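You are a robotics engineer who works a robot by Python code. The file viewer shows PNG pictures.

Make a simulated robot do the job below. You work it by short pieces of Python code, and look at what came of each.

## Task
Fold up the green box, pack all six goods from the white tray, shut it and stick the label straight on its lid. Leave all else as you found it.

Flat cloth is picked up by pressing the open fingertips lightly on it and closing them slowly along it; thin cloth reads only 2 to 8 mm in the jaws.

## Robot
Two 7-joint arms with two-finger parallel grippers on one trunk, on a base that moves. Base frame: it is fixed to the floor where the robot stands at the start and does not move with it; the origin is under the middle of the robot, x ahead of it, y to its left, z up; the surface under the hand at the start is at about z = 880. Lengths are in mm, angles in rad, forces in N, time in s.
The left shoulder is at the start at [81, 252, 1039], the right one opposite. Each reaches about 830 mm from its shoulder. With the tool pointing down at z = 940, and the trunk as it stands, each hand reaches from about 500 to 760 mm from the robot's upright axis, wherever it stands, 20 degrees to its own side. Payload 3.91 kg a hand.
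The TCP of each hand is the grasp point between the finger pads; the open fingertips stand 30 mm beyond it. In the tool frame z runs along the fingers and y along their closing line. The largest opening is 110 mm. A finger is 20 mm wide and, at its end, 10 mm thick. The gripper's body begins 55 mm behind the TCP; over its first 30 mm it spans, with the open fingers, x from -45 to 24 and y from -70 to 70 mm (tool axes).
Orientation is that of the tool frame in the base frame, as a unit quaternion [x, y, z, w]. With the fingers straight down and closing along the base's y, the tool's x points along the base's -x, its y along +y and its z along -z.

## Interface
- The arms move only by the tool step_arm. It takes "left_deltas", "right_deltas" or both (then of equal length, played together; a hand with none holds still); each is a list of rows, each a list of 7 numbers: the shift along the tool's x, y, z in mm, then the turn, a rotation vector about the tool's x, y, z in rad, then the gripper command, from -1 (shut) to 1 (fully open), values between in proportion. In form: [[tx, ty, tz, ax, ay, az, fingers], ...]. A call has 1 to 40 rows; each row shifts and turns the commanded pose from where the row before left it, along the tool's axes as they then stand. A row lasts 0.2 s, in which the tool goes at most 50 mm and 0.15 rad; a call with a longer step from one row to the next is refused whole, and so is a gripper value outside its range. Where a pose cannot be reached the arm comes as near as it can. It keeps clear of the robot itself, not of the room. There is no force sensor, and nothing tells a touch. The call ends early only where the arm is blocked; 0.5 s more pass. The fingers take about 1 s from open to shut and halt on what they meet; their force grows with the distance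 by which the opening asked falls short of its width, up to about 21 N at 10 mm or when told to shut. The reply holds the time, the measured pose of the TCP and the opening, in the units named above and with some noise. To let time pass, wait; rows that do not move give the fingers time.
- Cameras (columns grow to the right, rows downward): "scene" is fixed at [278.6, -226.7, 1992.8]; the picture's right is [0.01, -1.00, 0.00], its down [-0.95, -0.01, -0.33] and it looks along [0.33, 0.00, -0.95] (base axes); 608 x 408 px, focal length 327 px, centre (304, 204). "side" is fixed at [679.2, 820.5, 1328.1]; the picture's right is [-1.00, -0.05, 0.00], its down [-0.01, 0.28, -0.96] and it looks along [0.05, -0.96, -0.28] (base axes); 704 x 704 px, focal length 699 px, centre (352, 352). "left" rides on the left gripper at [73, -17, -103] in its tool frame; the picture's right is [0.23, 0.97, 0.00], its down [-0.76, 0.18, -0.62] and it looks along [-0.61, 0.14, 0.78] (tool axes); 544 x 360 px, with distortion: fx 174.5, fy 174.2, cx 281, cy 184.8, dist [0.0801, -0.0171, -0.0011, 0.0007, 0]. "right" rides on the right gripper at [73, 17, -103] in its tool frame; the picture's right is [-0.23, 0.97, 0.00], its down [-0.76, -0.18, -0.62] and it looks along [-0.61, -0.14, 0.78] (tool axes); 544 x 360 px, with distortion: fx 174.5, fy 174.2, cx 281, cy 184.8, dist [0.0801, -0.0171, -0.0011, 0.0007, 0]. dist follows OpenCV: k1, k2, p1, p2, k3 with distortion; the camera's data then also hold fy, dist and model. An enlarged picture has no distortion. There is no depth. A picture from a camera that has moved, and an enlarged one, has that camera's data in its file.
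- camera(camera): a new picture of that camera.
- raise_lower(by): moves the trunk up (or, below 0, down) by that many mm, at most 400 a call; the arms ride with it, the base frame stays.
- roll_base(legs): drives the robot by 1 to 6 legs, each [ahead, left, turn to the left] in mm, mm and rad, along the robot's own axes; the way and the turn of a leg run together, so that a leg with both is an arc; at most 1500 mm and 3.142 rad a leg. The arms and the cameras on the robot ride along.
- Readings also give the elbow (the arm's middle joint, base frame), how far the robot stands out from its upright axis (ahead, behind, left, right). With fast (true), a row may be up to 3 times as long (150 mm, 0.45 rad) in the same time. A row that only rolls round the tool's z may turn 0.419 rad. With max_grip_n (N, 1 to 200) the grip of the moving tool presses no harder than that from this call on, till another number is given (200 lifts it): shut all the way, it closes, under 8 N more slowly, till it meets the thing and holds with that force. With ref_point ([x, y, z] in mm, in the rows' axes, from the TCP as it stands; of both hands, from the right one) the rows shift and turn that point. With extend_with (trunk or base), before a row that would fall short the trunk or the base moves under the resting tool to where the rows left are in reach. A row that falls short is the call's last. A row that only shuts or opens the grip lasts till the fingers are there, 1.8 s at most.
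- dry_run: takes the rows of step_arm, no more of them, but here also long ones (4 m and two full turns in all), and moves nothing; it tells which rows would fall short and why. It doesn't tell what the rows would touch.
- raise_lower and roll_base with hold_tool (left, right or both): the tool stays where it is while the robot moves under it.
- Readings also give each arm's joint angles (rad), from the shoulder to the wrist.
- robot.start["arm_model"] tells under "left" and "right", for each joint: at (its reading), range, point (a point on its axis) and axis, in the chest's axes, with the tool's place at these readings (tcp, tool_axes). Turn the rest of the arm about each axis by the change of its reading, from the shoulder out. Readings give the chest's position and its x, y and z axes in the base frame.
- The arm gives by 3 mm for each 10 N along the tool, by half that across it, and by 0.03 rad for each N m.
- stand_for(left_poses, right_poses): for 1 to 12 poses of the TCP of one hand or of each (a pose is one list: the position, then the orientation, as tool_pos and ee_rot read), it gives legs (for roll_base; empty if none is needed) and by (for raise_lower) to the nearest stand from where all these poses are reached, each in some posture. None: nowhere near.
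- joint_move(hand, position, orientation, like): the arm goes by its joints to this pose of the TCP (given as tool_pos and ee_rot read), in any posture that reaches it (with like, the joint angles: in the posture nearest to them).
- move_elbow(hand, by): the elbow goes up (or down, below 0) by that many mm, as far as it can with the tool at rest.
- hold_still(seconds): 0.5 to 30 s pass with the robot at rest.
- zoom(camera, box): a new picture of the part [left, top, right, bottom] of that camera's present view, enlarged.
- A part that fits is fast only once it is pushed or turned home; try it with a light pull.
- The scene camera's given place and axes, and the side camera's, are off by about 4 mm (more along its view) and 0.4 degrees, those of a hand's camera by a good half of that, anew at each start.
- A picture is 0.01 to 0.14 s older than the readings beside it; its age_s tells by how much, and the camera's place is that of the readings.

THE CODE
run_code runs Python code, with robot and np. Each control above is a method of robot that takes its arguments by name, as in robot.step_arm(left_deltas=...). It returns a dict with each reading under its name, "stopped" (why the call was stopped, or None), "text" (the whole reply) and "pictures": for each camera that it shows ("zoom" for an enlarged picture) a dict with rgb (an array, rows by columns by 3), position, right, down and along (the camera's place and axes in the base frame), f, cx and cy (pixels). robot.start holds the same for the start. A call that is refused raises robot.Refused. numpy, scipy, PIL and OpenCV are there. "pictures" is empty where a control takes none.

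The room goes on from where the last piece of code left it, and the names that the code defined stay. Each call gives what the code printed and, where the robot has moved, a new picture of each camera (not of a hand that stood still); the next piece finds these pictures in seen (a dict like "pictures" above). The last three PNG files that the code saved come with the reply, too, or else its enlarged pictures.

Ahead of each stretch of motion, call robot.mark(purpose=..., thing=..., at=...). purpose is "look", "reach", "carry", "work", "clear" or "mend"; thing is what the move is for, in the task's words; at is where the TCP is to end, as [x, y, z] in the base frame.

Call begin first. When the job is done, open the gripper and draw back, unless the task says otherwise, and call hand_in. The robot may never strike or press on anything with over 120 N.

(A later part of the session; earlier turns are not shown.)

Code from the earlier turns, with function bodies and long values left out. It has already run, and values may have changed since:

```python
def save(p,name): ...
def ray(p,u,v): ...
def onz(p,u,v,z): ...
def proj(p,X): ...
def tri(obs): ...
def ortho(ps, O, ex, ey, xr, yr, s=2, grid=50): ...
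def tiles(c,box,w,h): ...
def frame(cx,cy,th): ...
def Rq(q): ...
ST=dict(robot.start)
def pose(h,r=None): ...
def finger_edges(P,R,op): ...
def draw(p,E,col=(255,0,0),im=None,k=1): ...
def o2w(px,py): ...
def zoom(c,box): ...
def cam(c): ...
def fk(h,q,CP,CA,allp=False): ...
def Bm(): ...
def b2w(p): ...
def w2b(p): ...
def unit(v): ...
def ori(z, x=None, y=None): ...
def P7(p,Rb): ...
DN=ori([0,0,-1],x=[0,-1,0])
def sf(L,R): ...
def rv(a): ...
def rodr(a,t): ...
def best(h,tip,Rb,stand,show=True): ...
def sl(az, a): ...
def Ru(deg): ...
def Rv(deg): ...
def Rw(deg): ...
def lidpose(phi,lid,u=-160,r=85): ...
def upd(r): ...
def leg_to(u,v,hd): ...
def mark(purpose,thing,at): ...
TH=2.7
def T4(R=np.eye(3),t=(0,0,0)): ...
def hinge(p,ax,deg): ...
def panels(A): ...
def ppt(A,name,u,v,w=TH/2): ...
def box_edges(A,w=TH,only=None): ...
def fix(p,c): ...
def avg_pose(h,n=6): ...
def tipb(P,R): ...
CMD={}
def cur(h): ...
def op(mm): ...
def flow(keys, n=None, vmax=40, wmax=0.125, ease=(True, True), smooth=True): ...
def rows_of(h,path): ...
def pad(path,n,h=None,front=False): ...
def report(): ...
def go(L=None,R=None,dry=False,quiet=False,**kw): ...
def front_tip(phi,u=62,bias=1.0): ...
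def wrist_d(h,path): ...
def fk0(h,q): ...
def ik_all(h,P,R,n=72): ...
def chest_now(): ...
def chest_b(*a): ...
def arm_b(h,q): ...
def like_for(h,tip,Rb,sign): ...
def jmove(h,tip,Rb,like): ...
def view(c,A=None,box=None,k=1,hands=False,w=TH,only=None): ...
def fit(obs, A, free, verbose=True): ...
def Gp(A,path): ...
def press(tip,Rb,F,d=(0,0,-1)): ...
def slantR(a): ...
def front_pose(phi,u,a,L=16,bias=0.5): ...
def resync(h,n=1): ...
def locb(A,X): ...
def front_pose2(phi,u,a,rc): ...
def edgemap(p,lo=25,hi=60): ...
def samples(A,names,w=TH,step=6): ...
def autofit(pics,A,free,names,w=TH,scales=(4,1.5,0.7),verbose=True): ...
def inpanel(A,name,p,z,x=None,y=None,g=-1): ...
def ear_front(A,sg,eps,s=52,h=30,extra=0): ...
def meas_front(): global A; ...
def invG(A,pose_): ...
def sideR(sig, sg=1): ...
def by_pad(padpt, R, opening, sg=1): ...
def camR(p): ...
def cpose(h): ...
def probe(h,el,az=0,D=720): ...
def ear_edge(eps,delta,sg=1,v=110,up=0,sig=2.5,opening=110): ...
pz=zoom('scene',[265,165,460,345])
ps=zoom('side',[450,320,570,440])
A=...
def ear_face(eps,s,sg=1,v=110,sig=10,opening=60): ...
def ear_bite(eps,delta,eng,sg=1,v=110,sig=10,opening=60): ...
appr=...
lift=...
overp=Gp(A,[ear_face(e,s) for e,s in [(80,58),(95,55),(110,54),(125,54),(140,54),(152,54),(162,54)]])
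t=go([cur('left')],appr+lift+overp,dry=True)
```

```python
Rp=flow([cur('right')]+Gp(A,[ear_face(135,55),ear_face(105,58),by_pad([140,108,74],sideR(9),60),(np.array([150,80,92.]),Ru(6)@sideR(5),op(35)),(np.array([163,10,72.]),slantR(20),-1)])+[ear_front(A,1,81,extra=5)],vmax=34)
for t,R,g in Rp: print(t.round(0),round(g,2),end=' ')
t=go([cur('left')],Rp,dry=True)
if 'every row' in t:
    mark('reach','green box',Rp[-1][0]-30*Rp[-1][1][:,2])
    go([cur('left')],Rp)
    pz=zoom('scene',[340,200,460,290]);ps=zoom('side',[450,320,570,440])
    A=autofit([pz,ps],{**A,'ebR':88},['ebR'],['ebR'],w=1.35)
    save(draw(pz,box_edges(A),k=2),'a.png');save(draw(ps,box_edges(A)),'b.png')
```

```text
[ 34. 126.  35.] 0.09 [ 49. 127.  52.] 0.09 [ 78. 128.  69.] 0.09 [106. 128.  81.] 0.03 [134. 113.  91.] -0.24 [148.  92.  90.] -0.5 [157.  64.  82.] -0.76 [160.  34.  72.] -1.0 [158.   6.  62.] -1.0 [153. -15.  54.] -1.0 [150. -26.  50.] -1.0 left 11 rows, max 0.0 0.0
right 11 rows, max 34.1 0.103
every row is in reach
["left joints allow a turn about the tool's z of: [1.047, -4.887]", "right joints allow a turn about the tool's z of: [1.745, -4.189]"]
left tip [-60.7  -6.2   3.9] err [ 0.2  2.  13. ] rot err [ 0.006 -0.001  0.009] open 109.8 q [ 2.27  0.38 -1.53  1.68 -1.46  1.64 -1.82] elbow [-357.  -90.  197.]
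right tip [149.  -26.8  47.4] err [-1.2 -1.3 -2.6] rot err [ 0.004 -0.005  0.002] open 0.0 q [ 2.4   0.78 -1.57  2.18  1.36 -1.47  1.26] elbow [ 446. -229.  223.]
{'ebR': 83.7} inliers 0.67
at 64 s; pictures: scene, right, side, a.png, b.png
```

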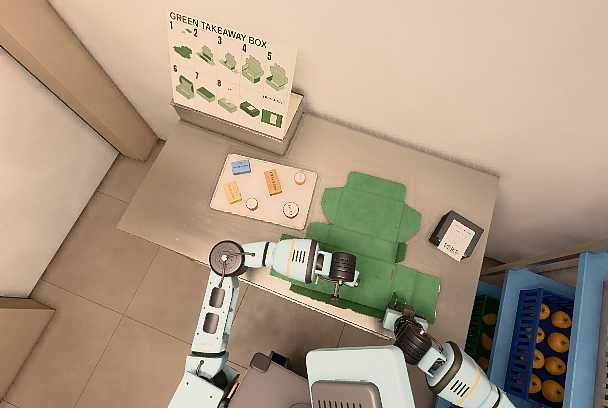

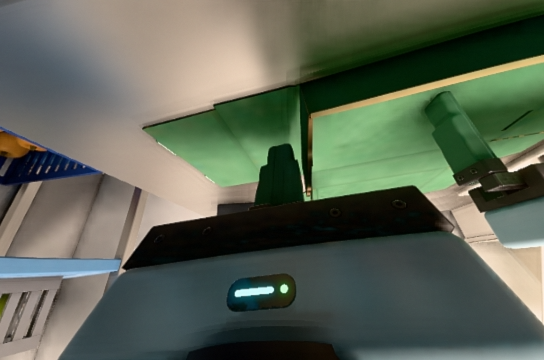

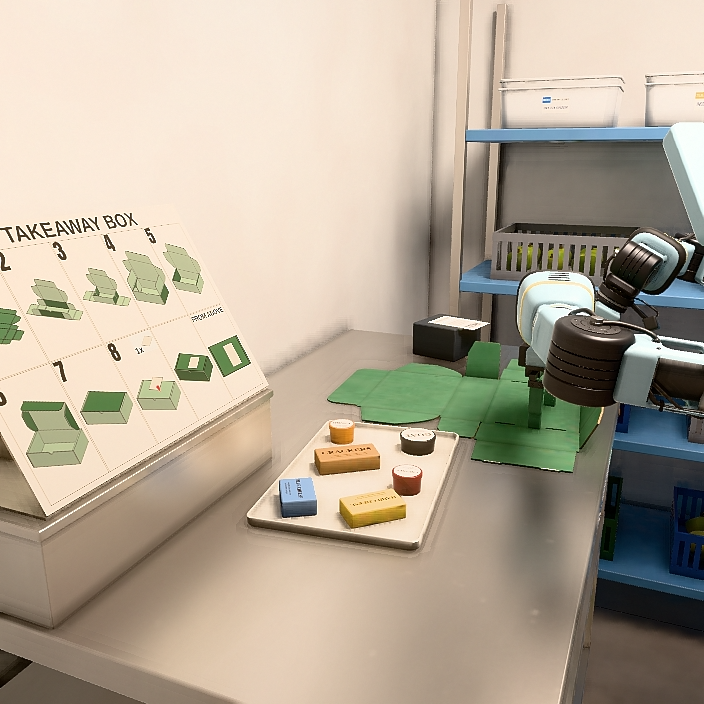

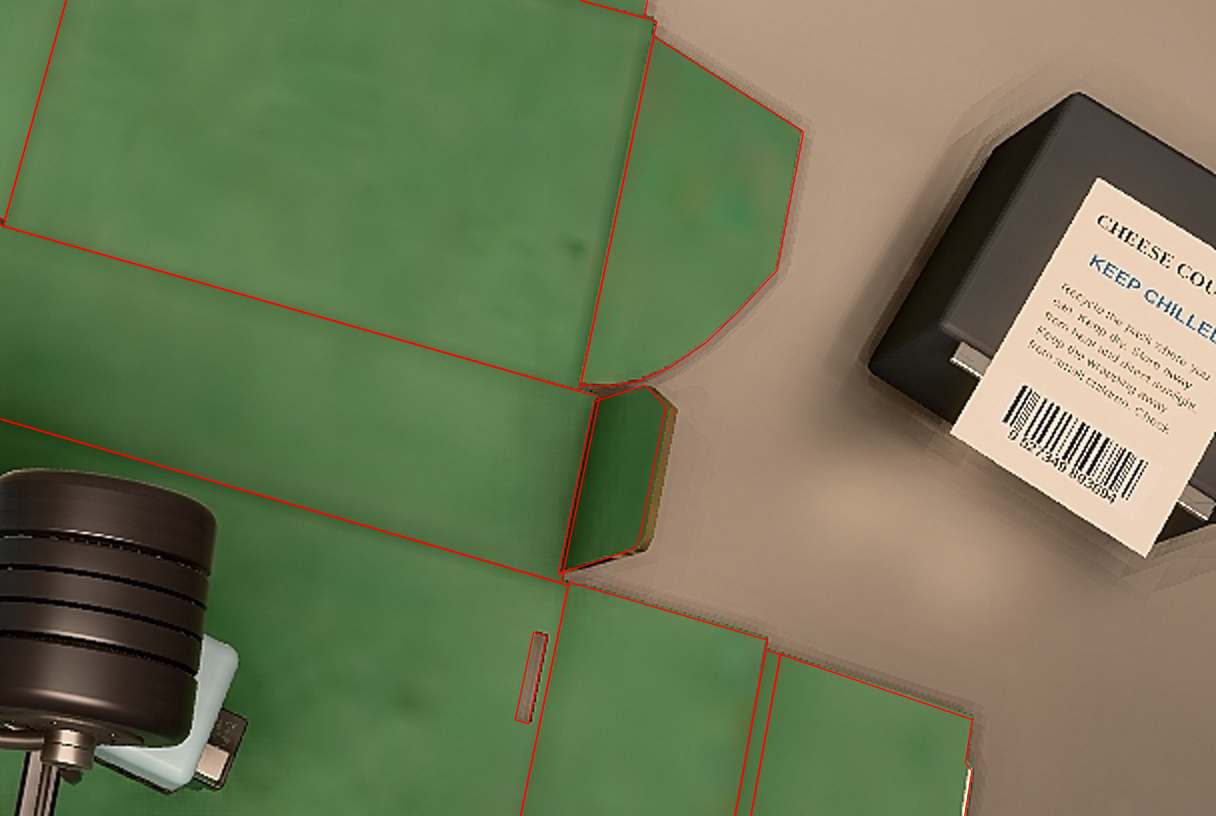

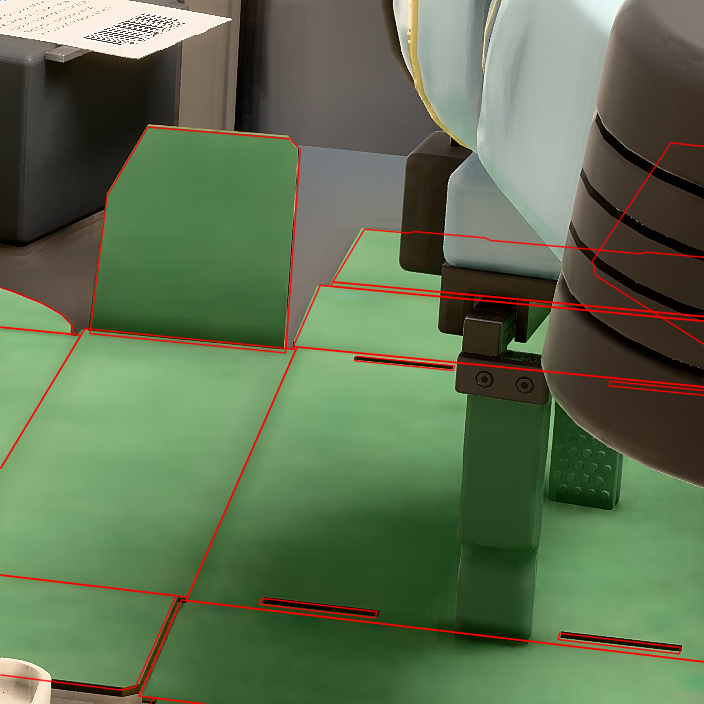

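```python
A['ebR']=82.7
An={**A,'u':4.5,'v':-13,'yaw':0}
g90=op(90)
e0=ear_front(An,-1,0,extra=6)
Lp=flow([cur('left'),(np.array([-66,-8,45.]),DN,0.7),(np.array([-105,-35,98.]),slantR(8),-0.1),(np.array([-160,-105,100.]),slantR(22),-1),(e0[0]-48*e0[1][:,2],e0[1],-1)],vmax=32)
Rp=flow([cur('right'),(np.array([150,-38,85.]),slantR(20),-0.7),(np.array([120,-42,108.]),slantR(11),0),(np.array([62,-38,85.]),slantR(2),g90),(np.array([47,-40,25.]),DN,g90),(np.array([47,-50,6.]),DN,g90)],vmax=36,ease=(True,False))
Rp+=[(np.array([47,v,6.]),DN,g90) for v in (-60,-72,-81,-83)]
Rp+=flow([Rp[-1],(np.array([49,-40,14.]),DN,g90),(np.array([50,-5,7.]),DN,g90),(press([50,-3,2.5],DN,27),DN,g90)],vmax=28,ease=(False,True))
for i in range(len(Rp)): print(Lp[min(i,len(Lp)-1)][0].round(0),Rp[i][0].round(0))
t=go(Lp,Rp,dry=True)
```

```text
[-61.  -8.   2.] [150. -30.  61.]
[-63.  -8.  25.] [150. -37.  82.]
[-68.  -9.  52.] [134. -41. 104.]
[-83. -18.  80.] [105. -41. 106.]
[-102.  -33.   97.] [ 72. -39.  93.]
[-121.  -50.   99.] [ 56. -38.  73.]
[-142.  -74.  100.] [ 48. -39.  37.]
[-158.  -99.  100.] [ 47. -50.   6.]
[-165. -120.   92.] [ 47. -60.   6.]
[-168. -136.   73.] [ 47. -72.   6.]
[-168. -143.   63.] [ 47. -81.   6.]
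[-168. -143.   63.] [ 47. -83.   6.]
[-168. -143.   63.] [ 48. -61.  12.]
[-168. -143.   63.] [ 49. -39.  14.]
[-168. -143.   63.] [ 50. -13.  11.]
[-168. -143.   63.] [50. -4.  4.]
[-168. -143.   63.] [50. -3. -6.]
left 17 rows, max 33.5 0.078
right 17 rows, max 36.4 0.114
left hand would fall short: row 10, 11 (row 10: joint 4 at its end (1 is at the shoulder); short by 5.0 mm and 0.0 rad; the last pose is in reach with the trunk moved by -100.0 mm; with extend_with the robot looks for a place from which the rows are in reach)
at 64 s; pictures: scene, side
```

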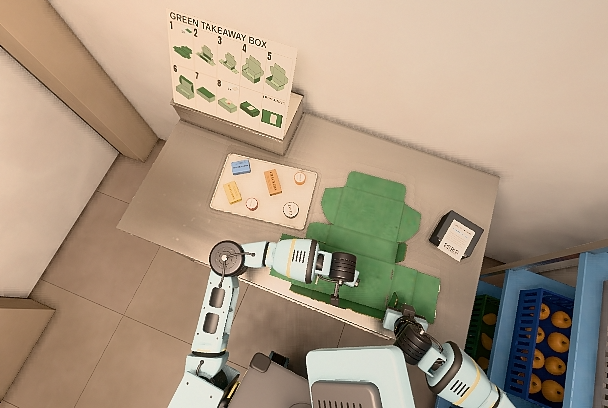

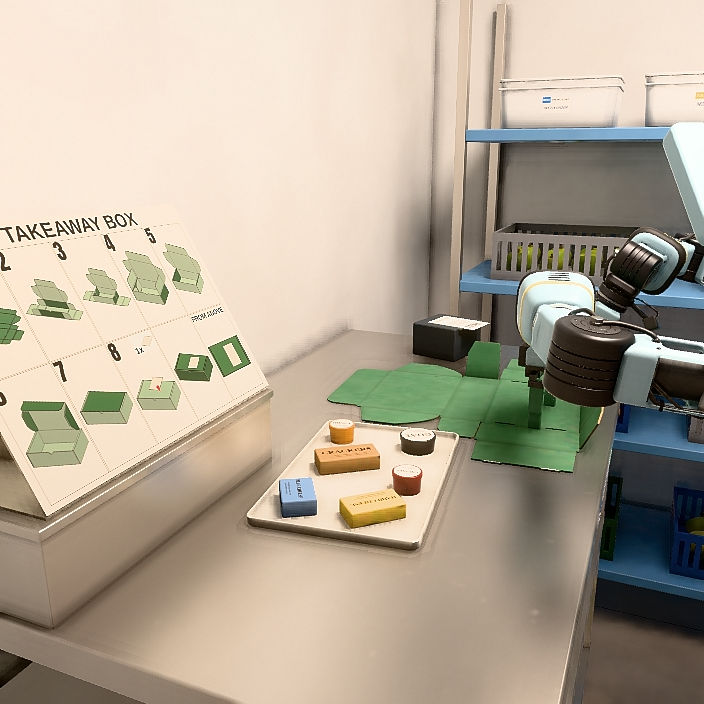

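```python
from matplotlib.path import Path as MPath
```

```text
Traceback (most recent call last):
  File "code48", line 2, in <module>
    from matplotlib.path import Path as MPath
ModuleNotFoundError: No module named 'matplotlib'
at 64 s; pictures: none, as the robot has not moved
```

```python
def boxpts(x0,x1,y0,y1,z0,z1,st):
    g=[np.linspace(a,b,max(2,int(np.ceil(abs(b-a)/st))+1)) for a,b in ((x0,x1),(y0,y1),(z0,z1))]
    X=np.stack(np.meshgrid(*g,indexing='ij'),-1).reshape(-1,3)
    m=np.zeros(len(X),bool)
    for i in range(3): m|=np.isclose(X[:,i],g[i][0])|np.isclose(X[:,i],g[i][-1])
    return X[m]
_F=np.r_[boxpts(-10,10,0,9.3,-28,0,1.7),boxpts(-11,11,0,13.5,-73,-28,1.7),boxpts(-13,13,0,16,-85,-73,3)]
def finger_pts(opening,s): return _F*[1,s,1]+[0,s*opening/2,0]
def _cyl(r,z0,z1): return np.array([[r*np.cos(a),r*np.sin(a),z] for a in np.linspace(0,6.28,40) for z in np.arange(z0,z1+1,5)])
_BODY=np.r_[boxpts(-24,24,-56,56,-135,-85,4),boxpts(-45,-20,-18,18,-130,-85,4),_cyl(42,-265,-135)]
def body_pts(h,opening):
    s=1 if h=='right' else -1
    return np.r_[_BODY,boxpts(58,98,s*17-14,s*17+14,-160,-125,4),boxpts(-8,8,-opening/2-15,opening/2+15,-100,-85,4)]
def polyd(q,pts):
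    pts=np.array(pts,float);a=pts;b=np.roll(pts,-1,0);ab=b-a
    t=np.clip(((q[:,None]-a)*ab).sum(-1)/(ab*ab).sum(-1),0,1);d=np.linalg.norm(q[:,None]-a-t[...,None]*ab,axis=-1).min(1)
    c=((a[:,1]>q[:,None,1])!=(b[:,1]>q[:,None,1]))&(q[:,None,0]<ab[:,0]*(q[:,None,1]-a[:,1])/np.where(ab[:,1]==0,1e-9,ab[:,1])+a[:,0])
    return np.where(c.sum(1)%2==1,0,d)
def pdist(X,M,pts):
    L=(X-M[:3,3])@M[:3,:3];dz=np.abs(L[:,2]-TH/2)-TH/2;P=np.array(pts)
    lo=np.maximum(np.maximum(P.min(0)-L[:,:2],L[:,:2]-P.max(0)),0);rough=np.hypot(np.linalg.norm(lo,axis=1),np.maximum(dz,0))
    k=rough<rough.min()+25
    d=polyd(L[k,:2],pts);return np.where(d>0,np.hypot(d,np.maximum(dz[k],0)),dz[k]).min()
def gop(g): return (g+1)*55
def clearance(h,pose_,A,lim=8,skip=()):
    t,R,g=pose_;o=gop(g);out={}
    parts={'f+':finger_pts(o,1),'f-':finger_pts(o,-1),'body':body_pts(h,o)}
    for pn,X in parts.items():
        X=X@R.T+t
        for n,(M,pts) in panels(A).items():
            if n.startswith('slot') or n in skip: continue
            d=pdist(X,M,pts)
            if d<lim: out[pn+':'+n]=round(float(d),1)
        m=X[:,1]>-128
        if m.any() and X[m,2].min()<lim: out[pn+':table']=round(float(X[m,2].min()),1)
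    return out
def touch(A,name,pose_,side=-1,fingers=(1,-1),gap=0):
    # shift the pose along the panel's normal until the fingers just touch its outer (side=-1) or inner face
    t,R,g=pose_;M,pts=panels(A)[name];X=np.concatenate([finger_pts(gop(g),s) for s in fingers])@R.T+t
    L=(X-M[:3,3])@M[:3,:3];k=polyd(L[:,:2],pts)==0
    d=(-L[k,2].max() if side<0 else L[k,2].min()-TH)-gap
    return t-side*d*M[:3,2],R,g
def hands_gap(pl_,pr_):
    from scipy.spatial import cKDTree
    Xs=[np.r_[finger_pts(gop(g),1)[::5],finger_pts(gop(g),-1)[::5],body_pts(h,gop(g))]@R.T+t for h,(t,R,g) in (('left',pl_),('right',pr_))]
    return round(float(cKDTree(Xs[0]).query(Xs[1])[0].min()),0)
def efl_pose(A,eps,slant,h,s=54,gap=-0.5):
    t,R,g=ear_front(A,-1,eps,s=s,h=h);return touch({**A,'efL':eps},'efL',(t,Rw(A['yaw'])@slantR(slant),-1),gap=gap)
e0=efl_pose(An,0,6,42,gap=6);print(e0[0])
Lp=flow([cur('left'),(np.array([-66,-8,45.]),DN,0.7),(np.array([-105,-35,92.]),slantR(2),-0.1),(np.array([-160,-115,92.]),slantR(5),-1),(e0[0]+[0,-3,36],e0[1],-1)],vmax=32)
for i in range(len(Rp)):
    l=Lp[min(i,len(Lp)-1)];AA=A if i<9 else An
    print(l[0].round(0),clearance('left',l,AA),Rp[i][0].round(0),clearance('right',Rp[i],AA),hands_gap(l,Rp[i]))
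t=go(Lp,Rp,dry=True)
```

```text
[-170.    -136.782   25.663]
[-61.  -8.   2.] {'f+:floor': -1.2, 'f+:sideL': -1.2, 'f+:table': 1.5, 'f-:floor': -1.2, 'f-:table': 1.5} [150. -30.  61.] {'f+:efR': 3.7} 103.0
[-63.  -8.  23.] {} [150. -37.  82.] {'f+:efR': 0.7} 103.0
[-67.  -8.  48.] {} [134. -41. 104.] {} 89.0
[-81. -16.  74.] {} [105. -41. 106.] {} 74.0
[-101.  -31.   91.] {} [ 72. -39.  93.] {} 60.0
[-118.  -49.   92.] {} [ 56. -38.  73.] {} 58.0
[-136.  -74.   92.] {} [ 48. -39.  37.] {} 72.0
[-152. -100.   92.] {} [ 47. -50.   6.] {'f+:floor': 3.3, 'f+:front': 6.5, 'f+:table': 6.0, 'f-:floor': 3.3, 'f-:front': -0.3, 'f-:table': 6.0} 95.0
[-163. -121.   90.] {} [ 47. -60.   6.] {'f+:floor': 3.3, 'f+:front': -1.3, 'f+:table': 6.0, 'f-:floor': 3.3, 'f-:front': -1.3, 'f-:table': 6.0} 106.0
[-168. -134.   72.] {} [ 47. -72.   6.] {'f+:floor': 3.3, 'f+:table': 6.0, 'f-:floor': 3.3, 'f-:table': 6.0} 107.0
[-170. -140.   62.] {'f+:efL': 7.1, 'f-:efL': 5.7} [ 47. -81.   6.] {'f+:floor': 3.3, 'f+:front': 1.7, 'f+:table': 6.0, 'f-:floor': 3.3, 'f-:front': 1.7, 'f-:table': 6.0} 107.0
[-170. -140.   62.] {'f+:efL': 7.1, 'f-:efL': 5.7} [ 47. -83.   6.] {'f+:floor': 3.3, 'f+:front': -0.1, 'f+:table': 6.0, 'f-:floor': 3.3, 'f-:front': -0.1, 'f-:table': 6.0} 107.0
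[-170. -140.   62.] {'f+:efL': 7.1, 'f-:efL': 5.7} [ 48. -61.  12.] {} 113.0
[-170. -140.   62.] {'f+:efL': 7.1, 'f-:efL': 5.7} [ 49. -39.  14.] {} 124.0
[-170. -140.   62.] {'f+:efL': 7.1, 'f-:efL': 5.7} [ 50. -13.  11.] {} 134.0
[-170. -140.   62.] {'f+:efL': 7.1, 'f-:efL': 5.7} [50. -4.  4.] {'f+:floor': 0.9, 'f+:table': 3.6, 'f-:floor': 0.9, 'f-:table': 3.6} 135.0
[-170. -140.   62.] {'f+:efL': 7.1, 'f-:efL': 5.7} [50. -3. -6.] {'f+:floor': -1.0, 'f+:table': -5.6, 'f-:floor': -1.0, 'f-:table': -5.6} 135.0
left 17 rows, max 31.1 0.033
right 17 rows, max 36.4 0.114
every row is in reach
at 64 s; pictures: scene, side
```

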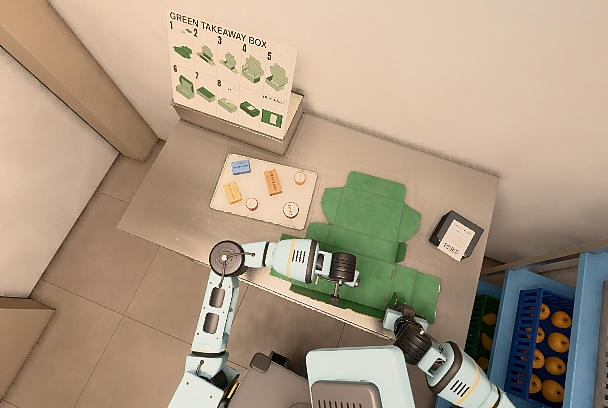

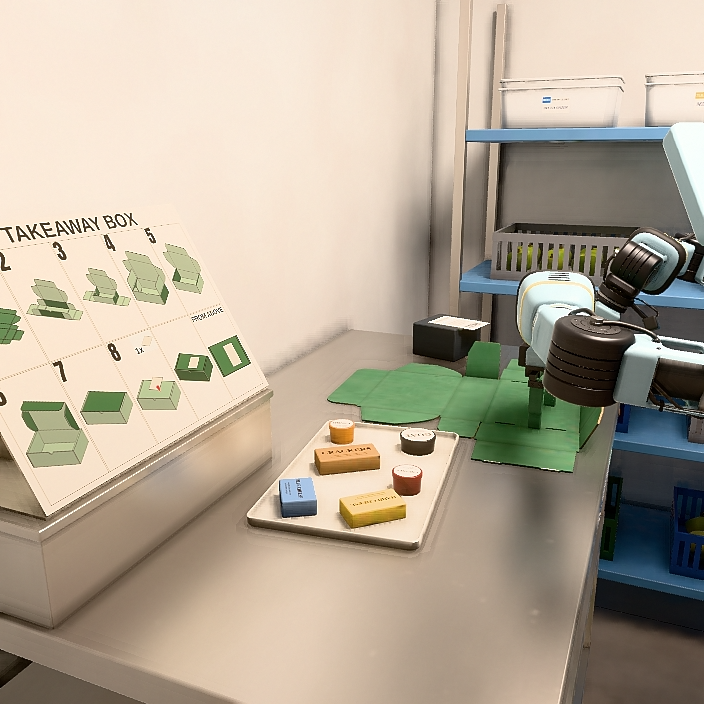

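```python
Lp=flow([cur('left'),(np.array([-66,-8,45.]),DN,0.7),(np.array([-105,-35,92.]),slantR(2),-0.1),(np.array([-160,-115,92.]),slantR(5),-1),(e0[0]+[0,-6,38],e0[1],-1)],vmax=30)
Rp=flow([cur('right'),(np.array([152,-38,88.]),slantR(20),-1),(np.array([120,-40,110.]),slantR(11),-0.3),(np.array([62,-35,85.]),slantR(2),0.45),(np.array([47,-35,25.]),DN,g90),(np.array([47,-42,7.5]),DN,g90)],vmax=34,ease=(True,False))
Rp+=[(np.array([47,v,7.]),DN,g90) for v in (-52,-63,-74,-81,-83.5)]
Rp+=flow([Rp[-1],(np.array([49,-40,14.]),DN,g90),(np.array([50,-5,7.]),DN,g90),(press([50,-3,2.5],DN,27),DN,g90)],vmax=24,ease=(False,True))
print([clearance('right',p,A,5) for p in Rp[:8]])
t=go(Lp,Rp,dry=True)
if 'every row' in t:
    mark('work','green box',[50,-3,32])
    go(Lp,Rp)
    pz=zoom('scene',[265,165,460,345])
    A=autofit([pz],An,['u','v','yaw'],['tuck','flapL','flapR','ebL','inR','slotL1','slotL-1','inL'],scales=(8,4,1.5,0.7))
    save(draw(pz,box_edges(A),k=2),'a.png')
    for h in ('left','right'): print(h,tipb(*cpose(h))[0],arm_b(h,ST[h+'_joint angles'])[2],cur(h)[0])
```

```text
[{}, {}, {}, {}, {}, {}, {}, {'f+:floor': 4.8, 'f-:floor': 4.8}]
left 18 rows, max 31.0 0.033
right 18 rows, max 35.6 0.115
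every row is in reach
["left joints allow a turn about the tool's z of: [1.571, -4.538]", "right joints allow a turn about the tool's z of: [1.745, -4.189]"]
left tip [-170.6 -144.    71.5] err [-0.6 -1.2  7.8] rot err [-0.003 -0.     0.003] open 0.0 q [ 2.44  0.76 -1.39  2.33 -1.26  1.71 -1.46] elbow [-478. -154.  240.]
right tip [48.6 -6.2  3.6] err [-1.4 -3.2  9.2] rot err [ 0.004  0.001 -0.   ] open 89.6 q [ 2.32  0.33 -1.6   1.6   1.72 -1.59  1.18] elbow [ 321. -152.  212.]
{'u': 0.0, 'v': -13.7, 'yaw': 0.4} inliers 0.38
left [-171.546 -141.467   71.453] [-171.204 -141.336   70.398] [-170.    -142.782   63.663]
right [47.607 -5.342  4.039] [49.691 -4.887  3.217] [50.  -3.  -5.6]
at 68 s; pictures: scene, right, left, side, a.png
```

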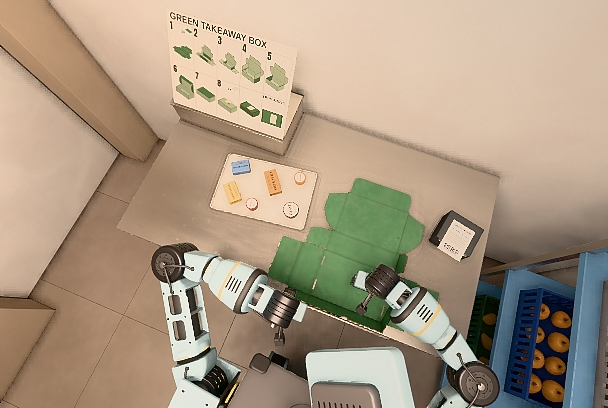

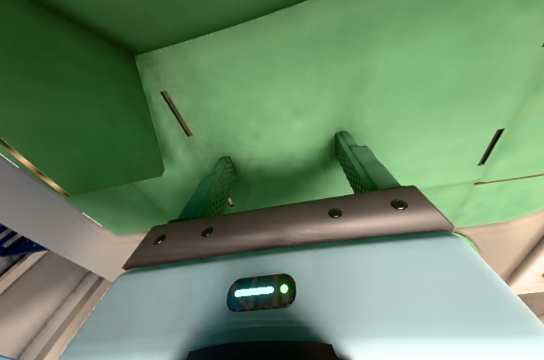

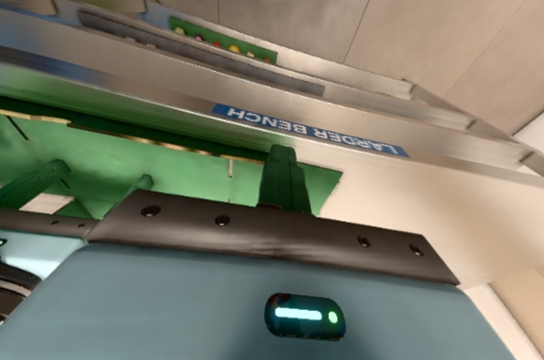

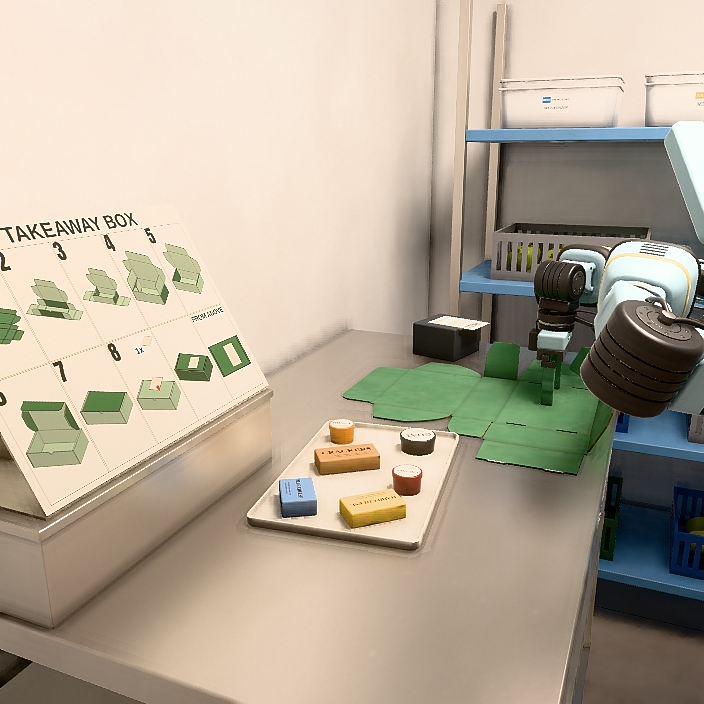

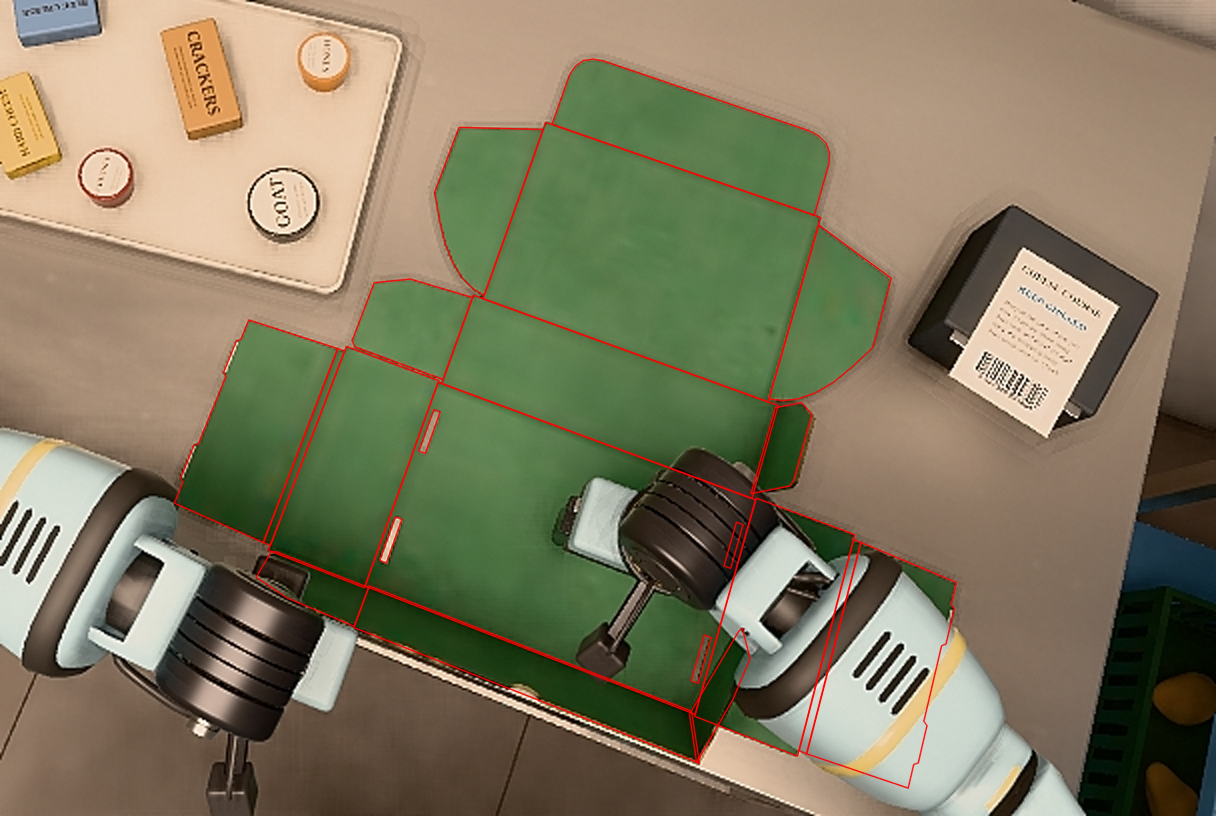

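```python
CMD['left']=(CMD['left'][0]+Bm()@[-1,0.6,7.4],CMD['left'][1])
A['front']=63
e0=efl_pose(A,0,6,42,gap=5)
Lp=flow([cur('left'),(e0[0]+[0,-1,16],e0[1],-1),e0],n=3,ease=(True,False))
for e,sl_,h_ in [(8,7,42),(22,10,40),(38,15,36),(55,20,31),(72,25,27),(89,27,24),(106,27,23),(123,27,22),(139,27,22),(153,27,22),(164,27,22),(172,27,22)]:
    Lp.append(efl_pose({**A,'front':63 if e<140 else 62},e,sl_,h_,s=52))
print(wrist_d('left',Lp))
for p in Lp: print(p[0].round(0),end=' ')
print(clearance('left',Lp[-1],{**A,'efL':172,'front':62}),hands_gap(Lp[-1],cur('right')))
t=go(Lp,[cur('right')],dry=True)
if 'every row' in t:
    mark('work','green box',Lp[-1][0]-30*Lp[-1][1][:,2])
    go(Lp,[cur('right')])
    save(view('left',{**A,'efL':172,'front':62},k=2.5,hands=True),'a.png')
    save(view('side',{**A,'efL':172,'front':62},[530,370,650,490]),'b.png')
```

```text
[306. 301. 295. 302. 303. 302. 304. 305. 314. 323. 330. 334. 333. 330. 327.]
[-172. -141.   64.] [-173. -139.   48.] [-174. -138.   26.] [-174. -127.   31.] [-177. -115.   36.] [-175.  -98.   40.] [-167.  -81.   43.] [-153.  -67.   45.] [-136.  -59.   46.] [-122.  -55.   47.] [-107.  -56.   45.] [-93. -61.  43.] [-81. -70.  39.] [-74. -79.  34.] [-70. -86.  30.] {'f+:efL': 1.4, 'f-:efL': -0.5} 33.0
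left 15 rows, max 21.6 0.087
right 15 rows, max 0.0 0.0
every row is in reach
["left joints allow a turn about the tool's z of: [1.745, -4.189]", "right joints allow a turn about the tool's z of: [1.745, -4.189]"]
left tip [-70.8 -83.8  30. ] err [-0.6  1.9 -0.3] rot err [-0.001  0.004  0.006] open 0.0 q [ 2.38  0.41 -1.54  2.26 -1.77  1.71 -1.22] elbow [-361.  -98.  230.]
right tip [48.6 -5.9  3.6] err [-1.4 -2.9  9.2] rot err [ 0.004  0.001 -0.   ] open 89.6 q [ 2.33  0.33 -1.6   1.6   1.73 -1.59  1.18] elbow [ 320. -150.  212.]
at 72 s; pictures: scene, left, side, a.png, b.png
```

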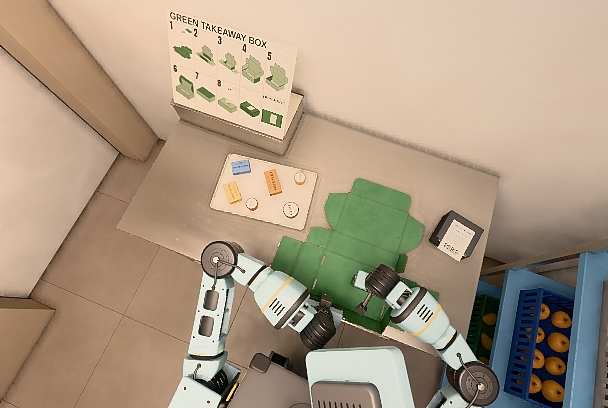

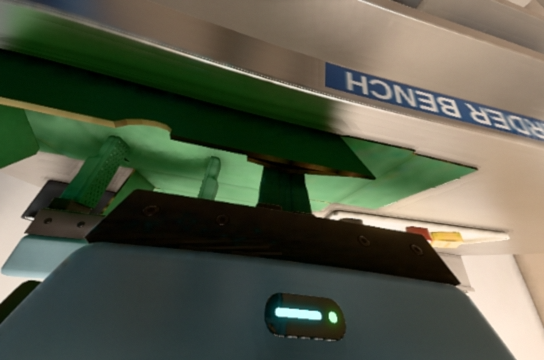

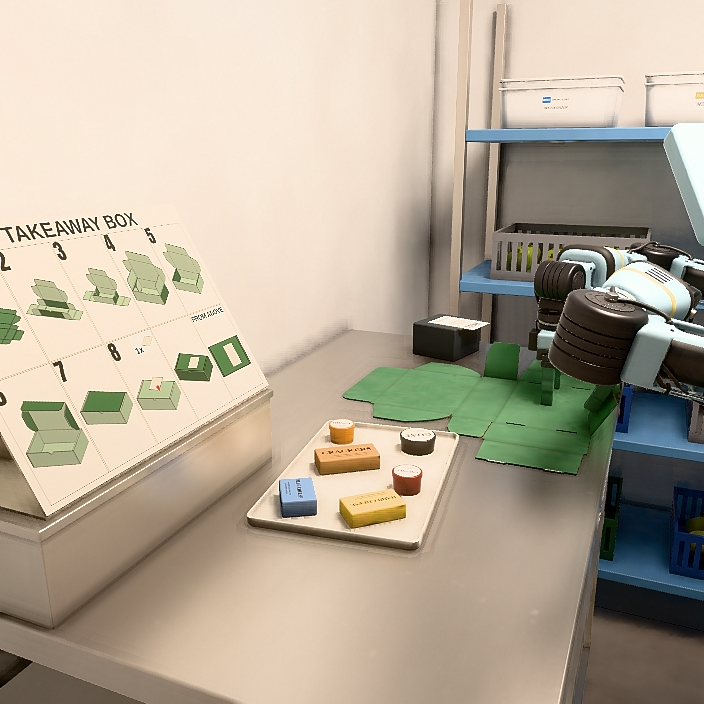

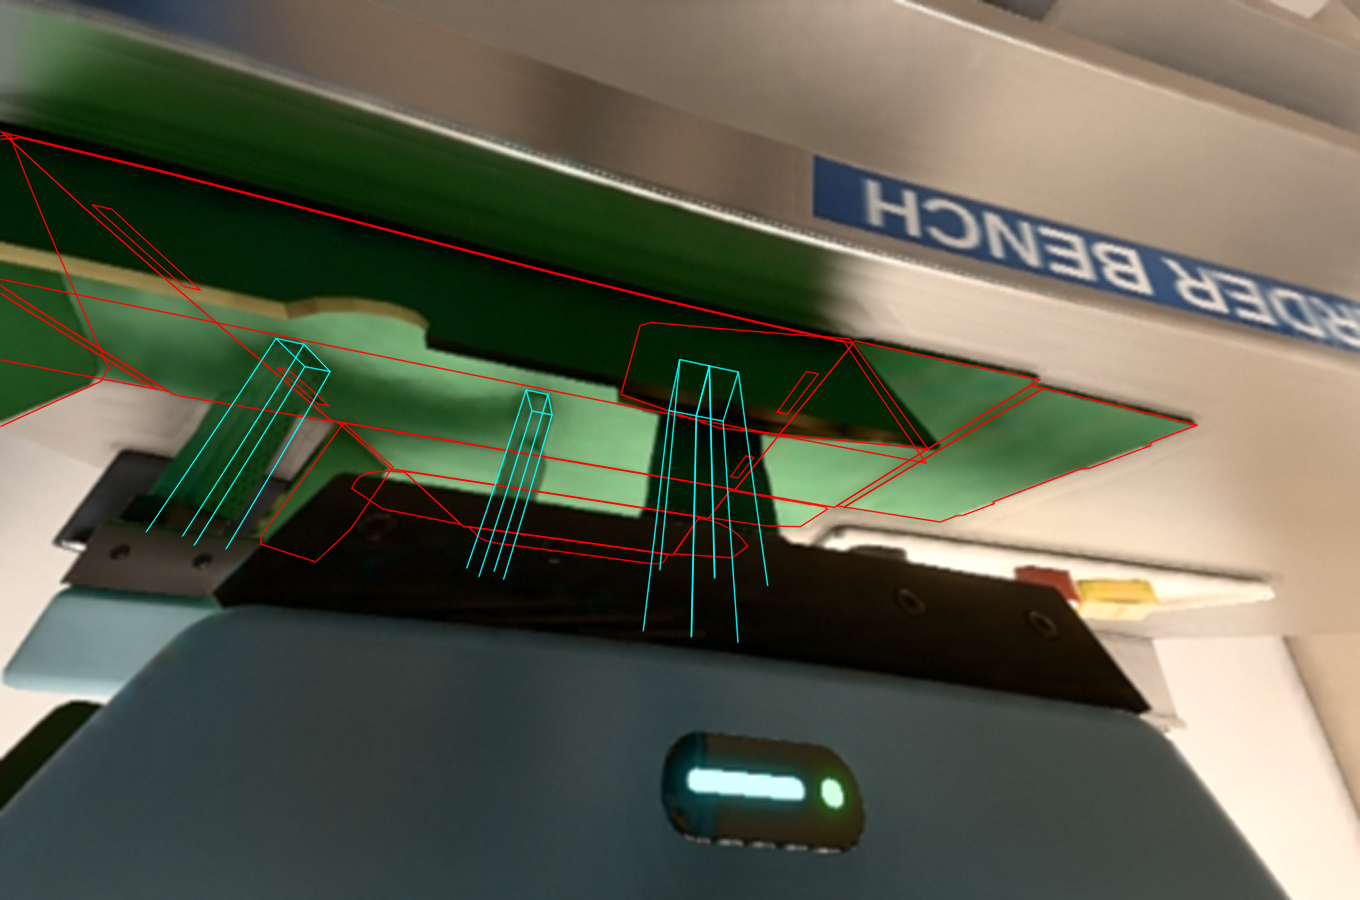

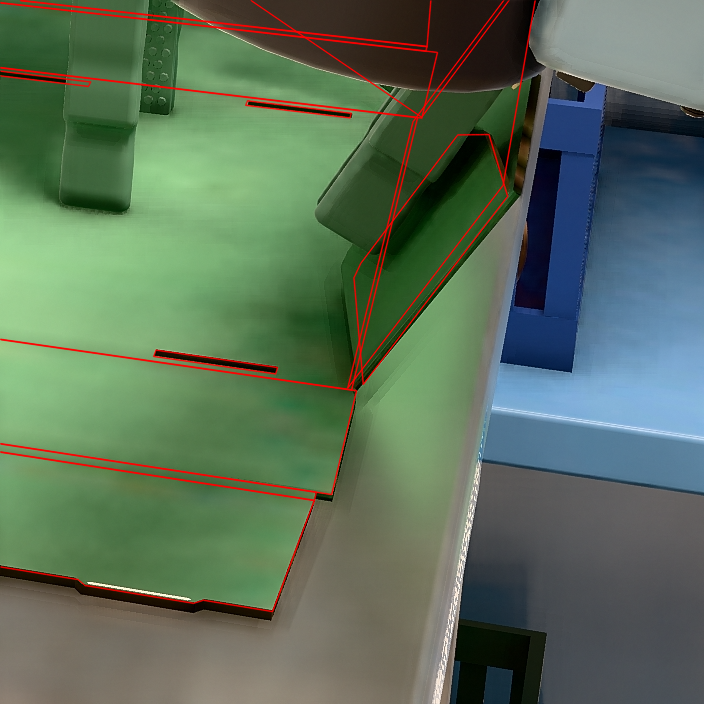

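```python
A['front']=60
back=[cur('left')]+[efl_pose(A,e,27,h_,s=53) for e,h_ in [(150,23),(122,25),(95,28)]]
k0=Gp(A,[by_pad([-200,110,9],sideR(4,-1),80,-1)])[0]
Lp=flow(back+Gp(A,[(np.array([-152,-28,52.]),slantR(20),-1),(np.array([-160,40,42.]),slantR(8),-0.1)])+[k0],vmax=30)
for p in Lp: print(p[0].round(0),round(p[2],2),clearance('left',p,{**A,'efL':88},4,skip=('efL',)),end=' ')
t=go(Lp,[cur('right')],dry=True)
if 'every row' in t:
    upd(robot.hold_still(seconds=1.5))
    mark('reach','green box',Lp[-1][0]-30*Lp[-1][1][:,2])
    go(Lp,[cur('right')])
    pz=zoom('scene',[265,165,460,345])
    A=autofit([pz],A,['u','v','yaw'],['tuck','flapL','flapR','inR','slotR-1','slotL-1','inL'])
    ps=zoom('side',[530,370,650,490])
    save(draw(pz,box_edges({**A,'efL':88}),k=2),'a.png');save(draw(ps,box_edges({**A,'efL':88})),'b.png')
    save(view('left',{**A,'efL':88},k=2.5,hands=True),'c.png')
    for h in ('left','right'): print(h,tipb(*cpose(h))[0],arm_b(h,ST[h+'_joint angles'])[2],cur(h)[0])
```

```text
[-75. -78.  36.] -1.0 {} [-89. -65.  45.] -1.0 {} [-116.  -60.   51.] -1.0 {} [-142.  -56.   53.] -1.0 {} [-154.  -35.   51.] -0.87 {} [-158.   -9.   48.] -0.53 {} [-160.   18.   43.] -0.19 {} [-161.   43.   37.] 0.04 {} [-161.   68.   26.] 0.24 {} [-161.   87.   17.] 0.39 {} [-161.   95.   12.] 0.45 {} left 11 rows, max 30.2 0.099
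right 11 rows, max 0.0 0.0
every row is in reach
["left joints allow a turn about the tool's z of: [0.698, -5.236]", "right joints allow a turn about the tool's z of: [1.745, -4.189]"]
left tip [-160.9   94.3   12.4] err [ 0.  -0.8  0.6] rot err [-0.     0.001  0.004] open 79.7 q [ 2.24  0.53 -1.49  1.38 -1.48  1.66 -2.18] elbow [-406. -105.  188.]
right tip [48.6 -5.9  3.6] err [-1.4 -2.9  9.2] rot err [ 0.004  0.001 -0.   ] open 89.6 q [ 2.33  0.33 -1.6   1.6   1.73 -1.59  1.18] elbow [ 320. -150.  212.]
{'u': -0.2, 'v': -13.3, 'yaw': 0.3} inliers 0.33
left [-163.153   93.83    12.517] [-161.661   92.836   13.118] [-160.909   95.053   11.79 ]
right [47.539 -4.948  4.007] [48.176 -6.075  3.707] [50.  -3.  -5.6]
at 76 s; pictures: scene, left, side, a.png, b.png, c.png
```

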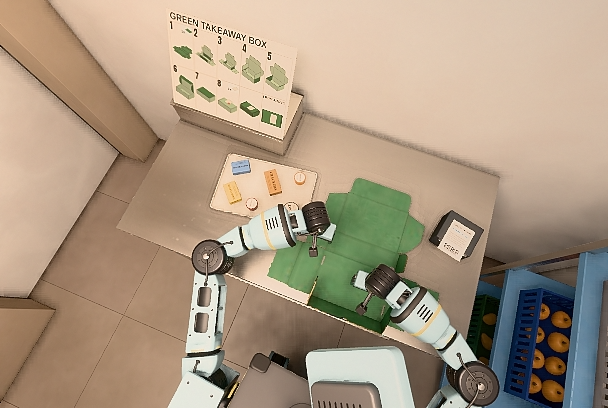

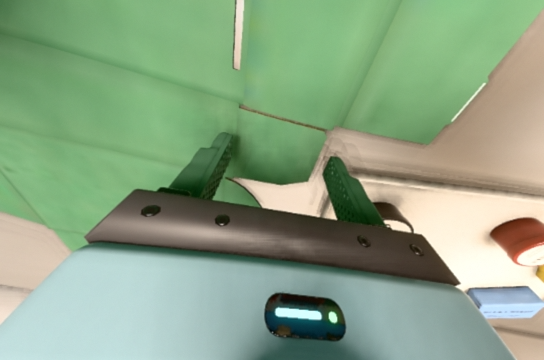

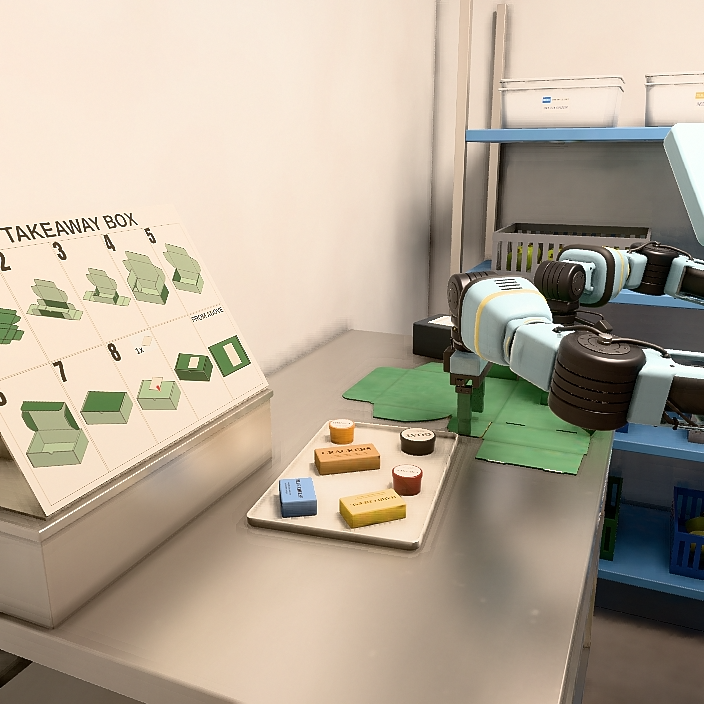

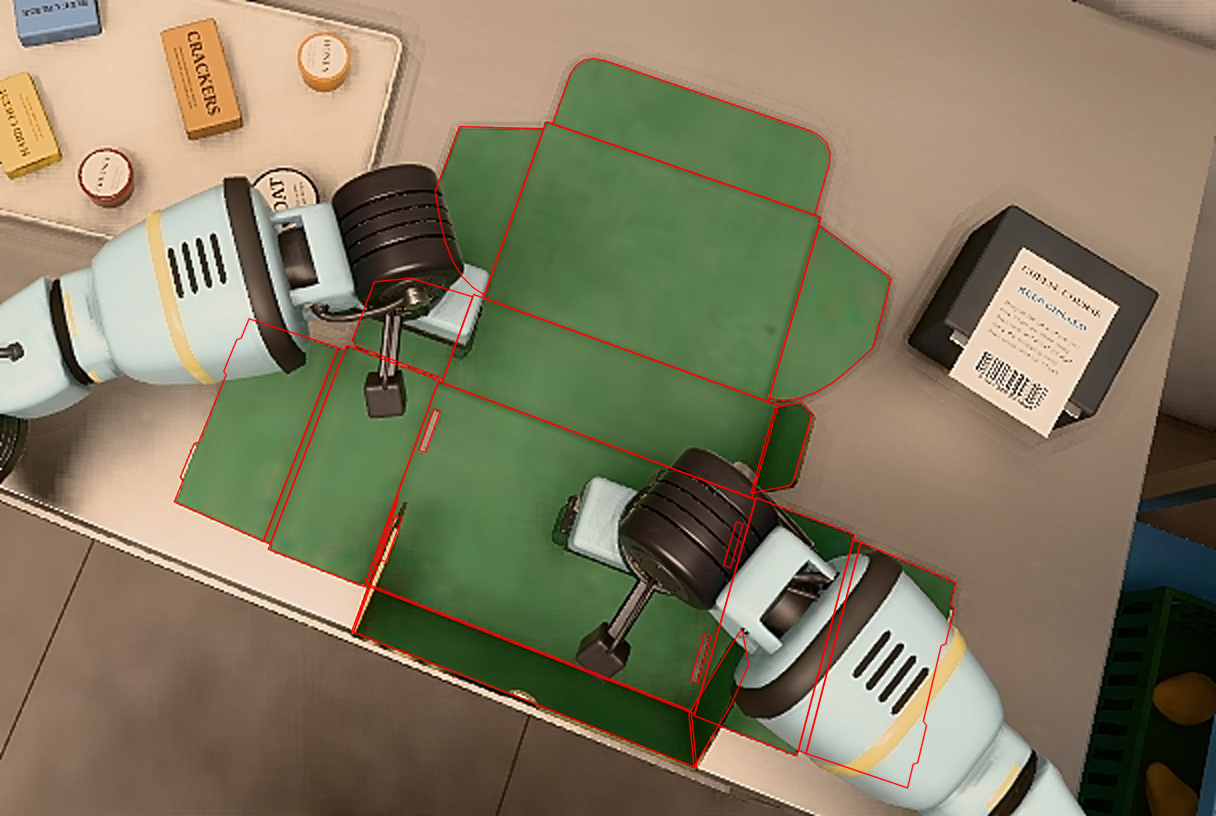

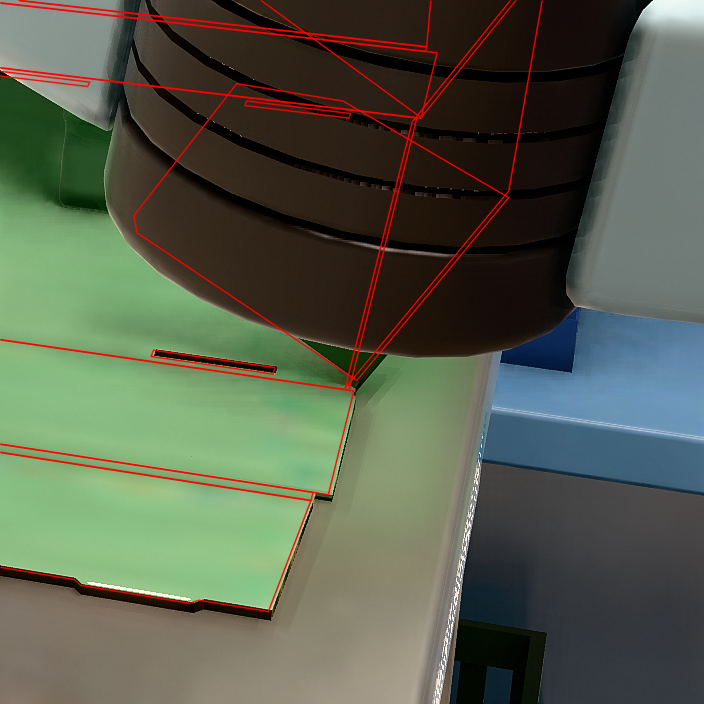

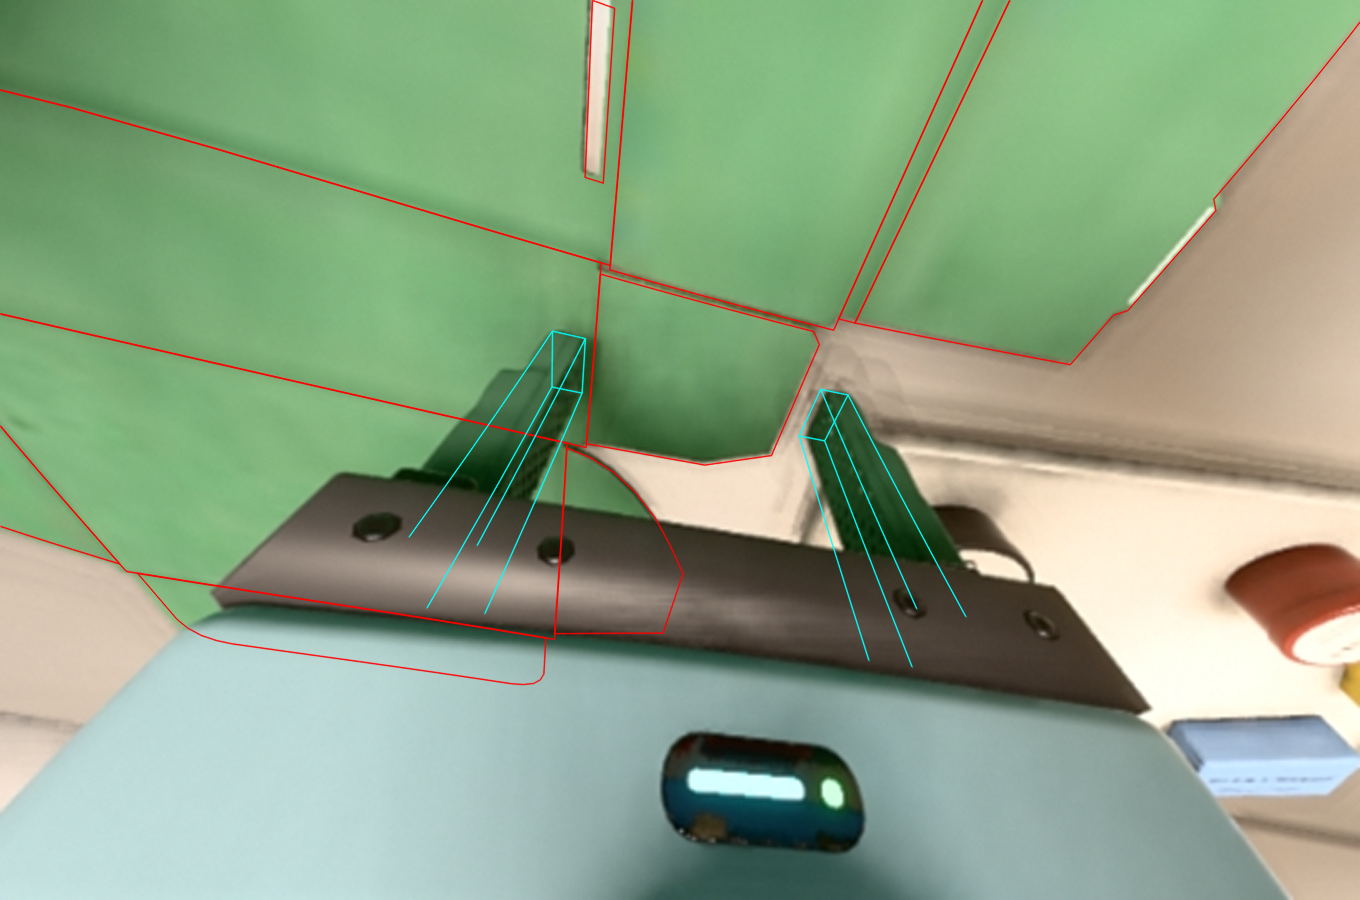

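```python
A['efL']=88.5
CMD['left']=(CMD['left'][0]+Bm()@[-0.7,-1.0,0.7],CMD['left'][1])
eL=lambda e,d,up: ear_edge(e,d,-1,110,up,4,80)
Lp=Gp(A,[eL(0,-4,-4),eL(0,-3.5,1.3),eL(0,0,1.3),eL(0,2.7,1.3),eL(0,2.8,1.0),eL(4,2.8,0.5),eL(9,3,0.5),eL(14,3,0.5),by_pad([-197,110,15],sideR(6,-1),72,-1),by_pad([-199,110,6],sideR(9,-1),62,-1),by_pad([-199,110,1.8],sideR(10,-1),60,-1)])
mark('work','green box',Lp[-1][0]-30*Lp[-1][1][:,2])
go(Lp,[cur('right')])
save(view('left',{**A,'ebL':6},[170,70,410,230],k=2,hands=True),'c.png')
save(view('side',{**A,'ebL':6},[430,390,510,470]),'b.png')
```

```text
["left joints allow a turn about the tool's z of: [0.698, -5.236]", "right joints allow a turn about the tool's z of: [1.745, -4.189]"]
left tip [-170.    96.4    7. ] err [0.3 0.7 0. ] rot err [0.002 0.004 0.003] open 59.7 q [ 2.2   0.6  -1.46  1.41 -1.45  1.58 -2.23] elbow [-427. -115.  178.]
right tip [49.1 -4.6  2.1] err [-0.9 -1.6  7.7] rot err [ 0.004  0.001 -0.002] open 89.6 q [ 2.32  0.33 -1.61  1.6   1.72 -1.58  1.18] elbow [ 323. -149.  210.]
at 79 s; pictures: scene, left, side, c.png, b.png
```

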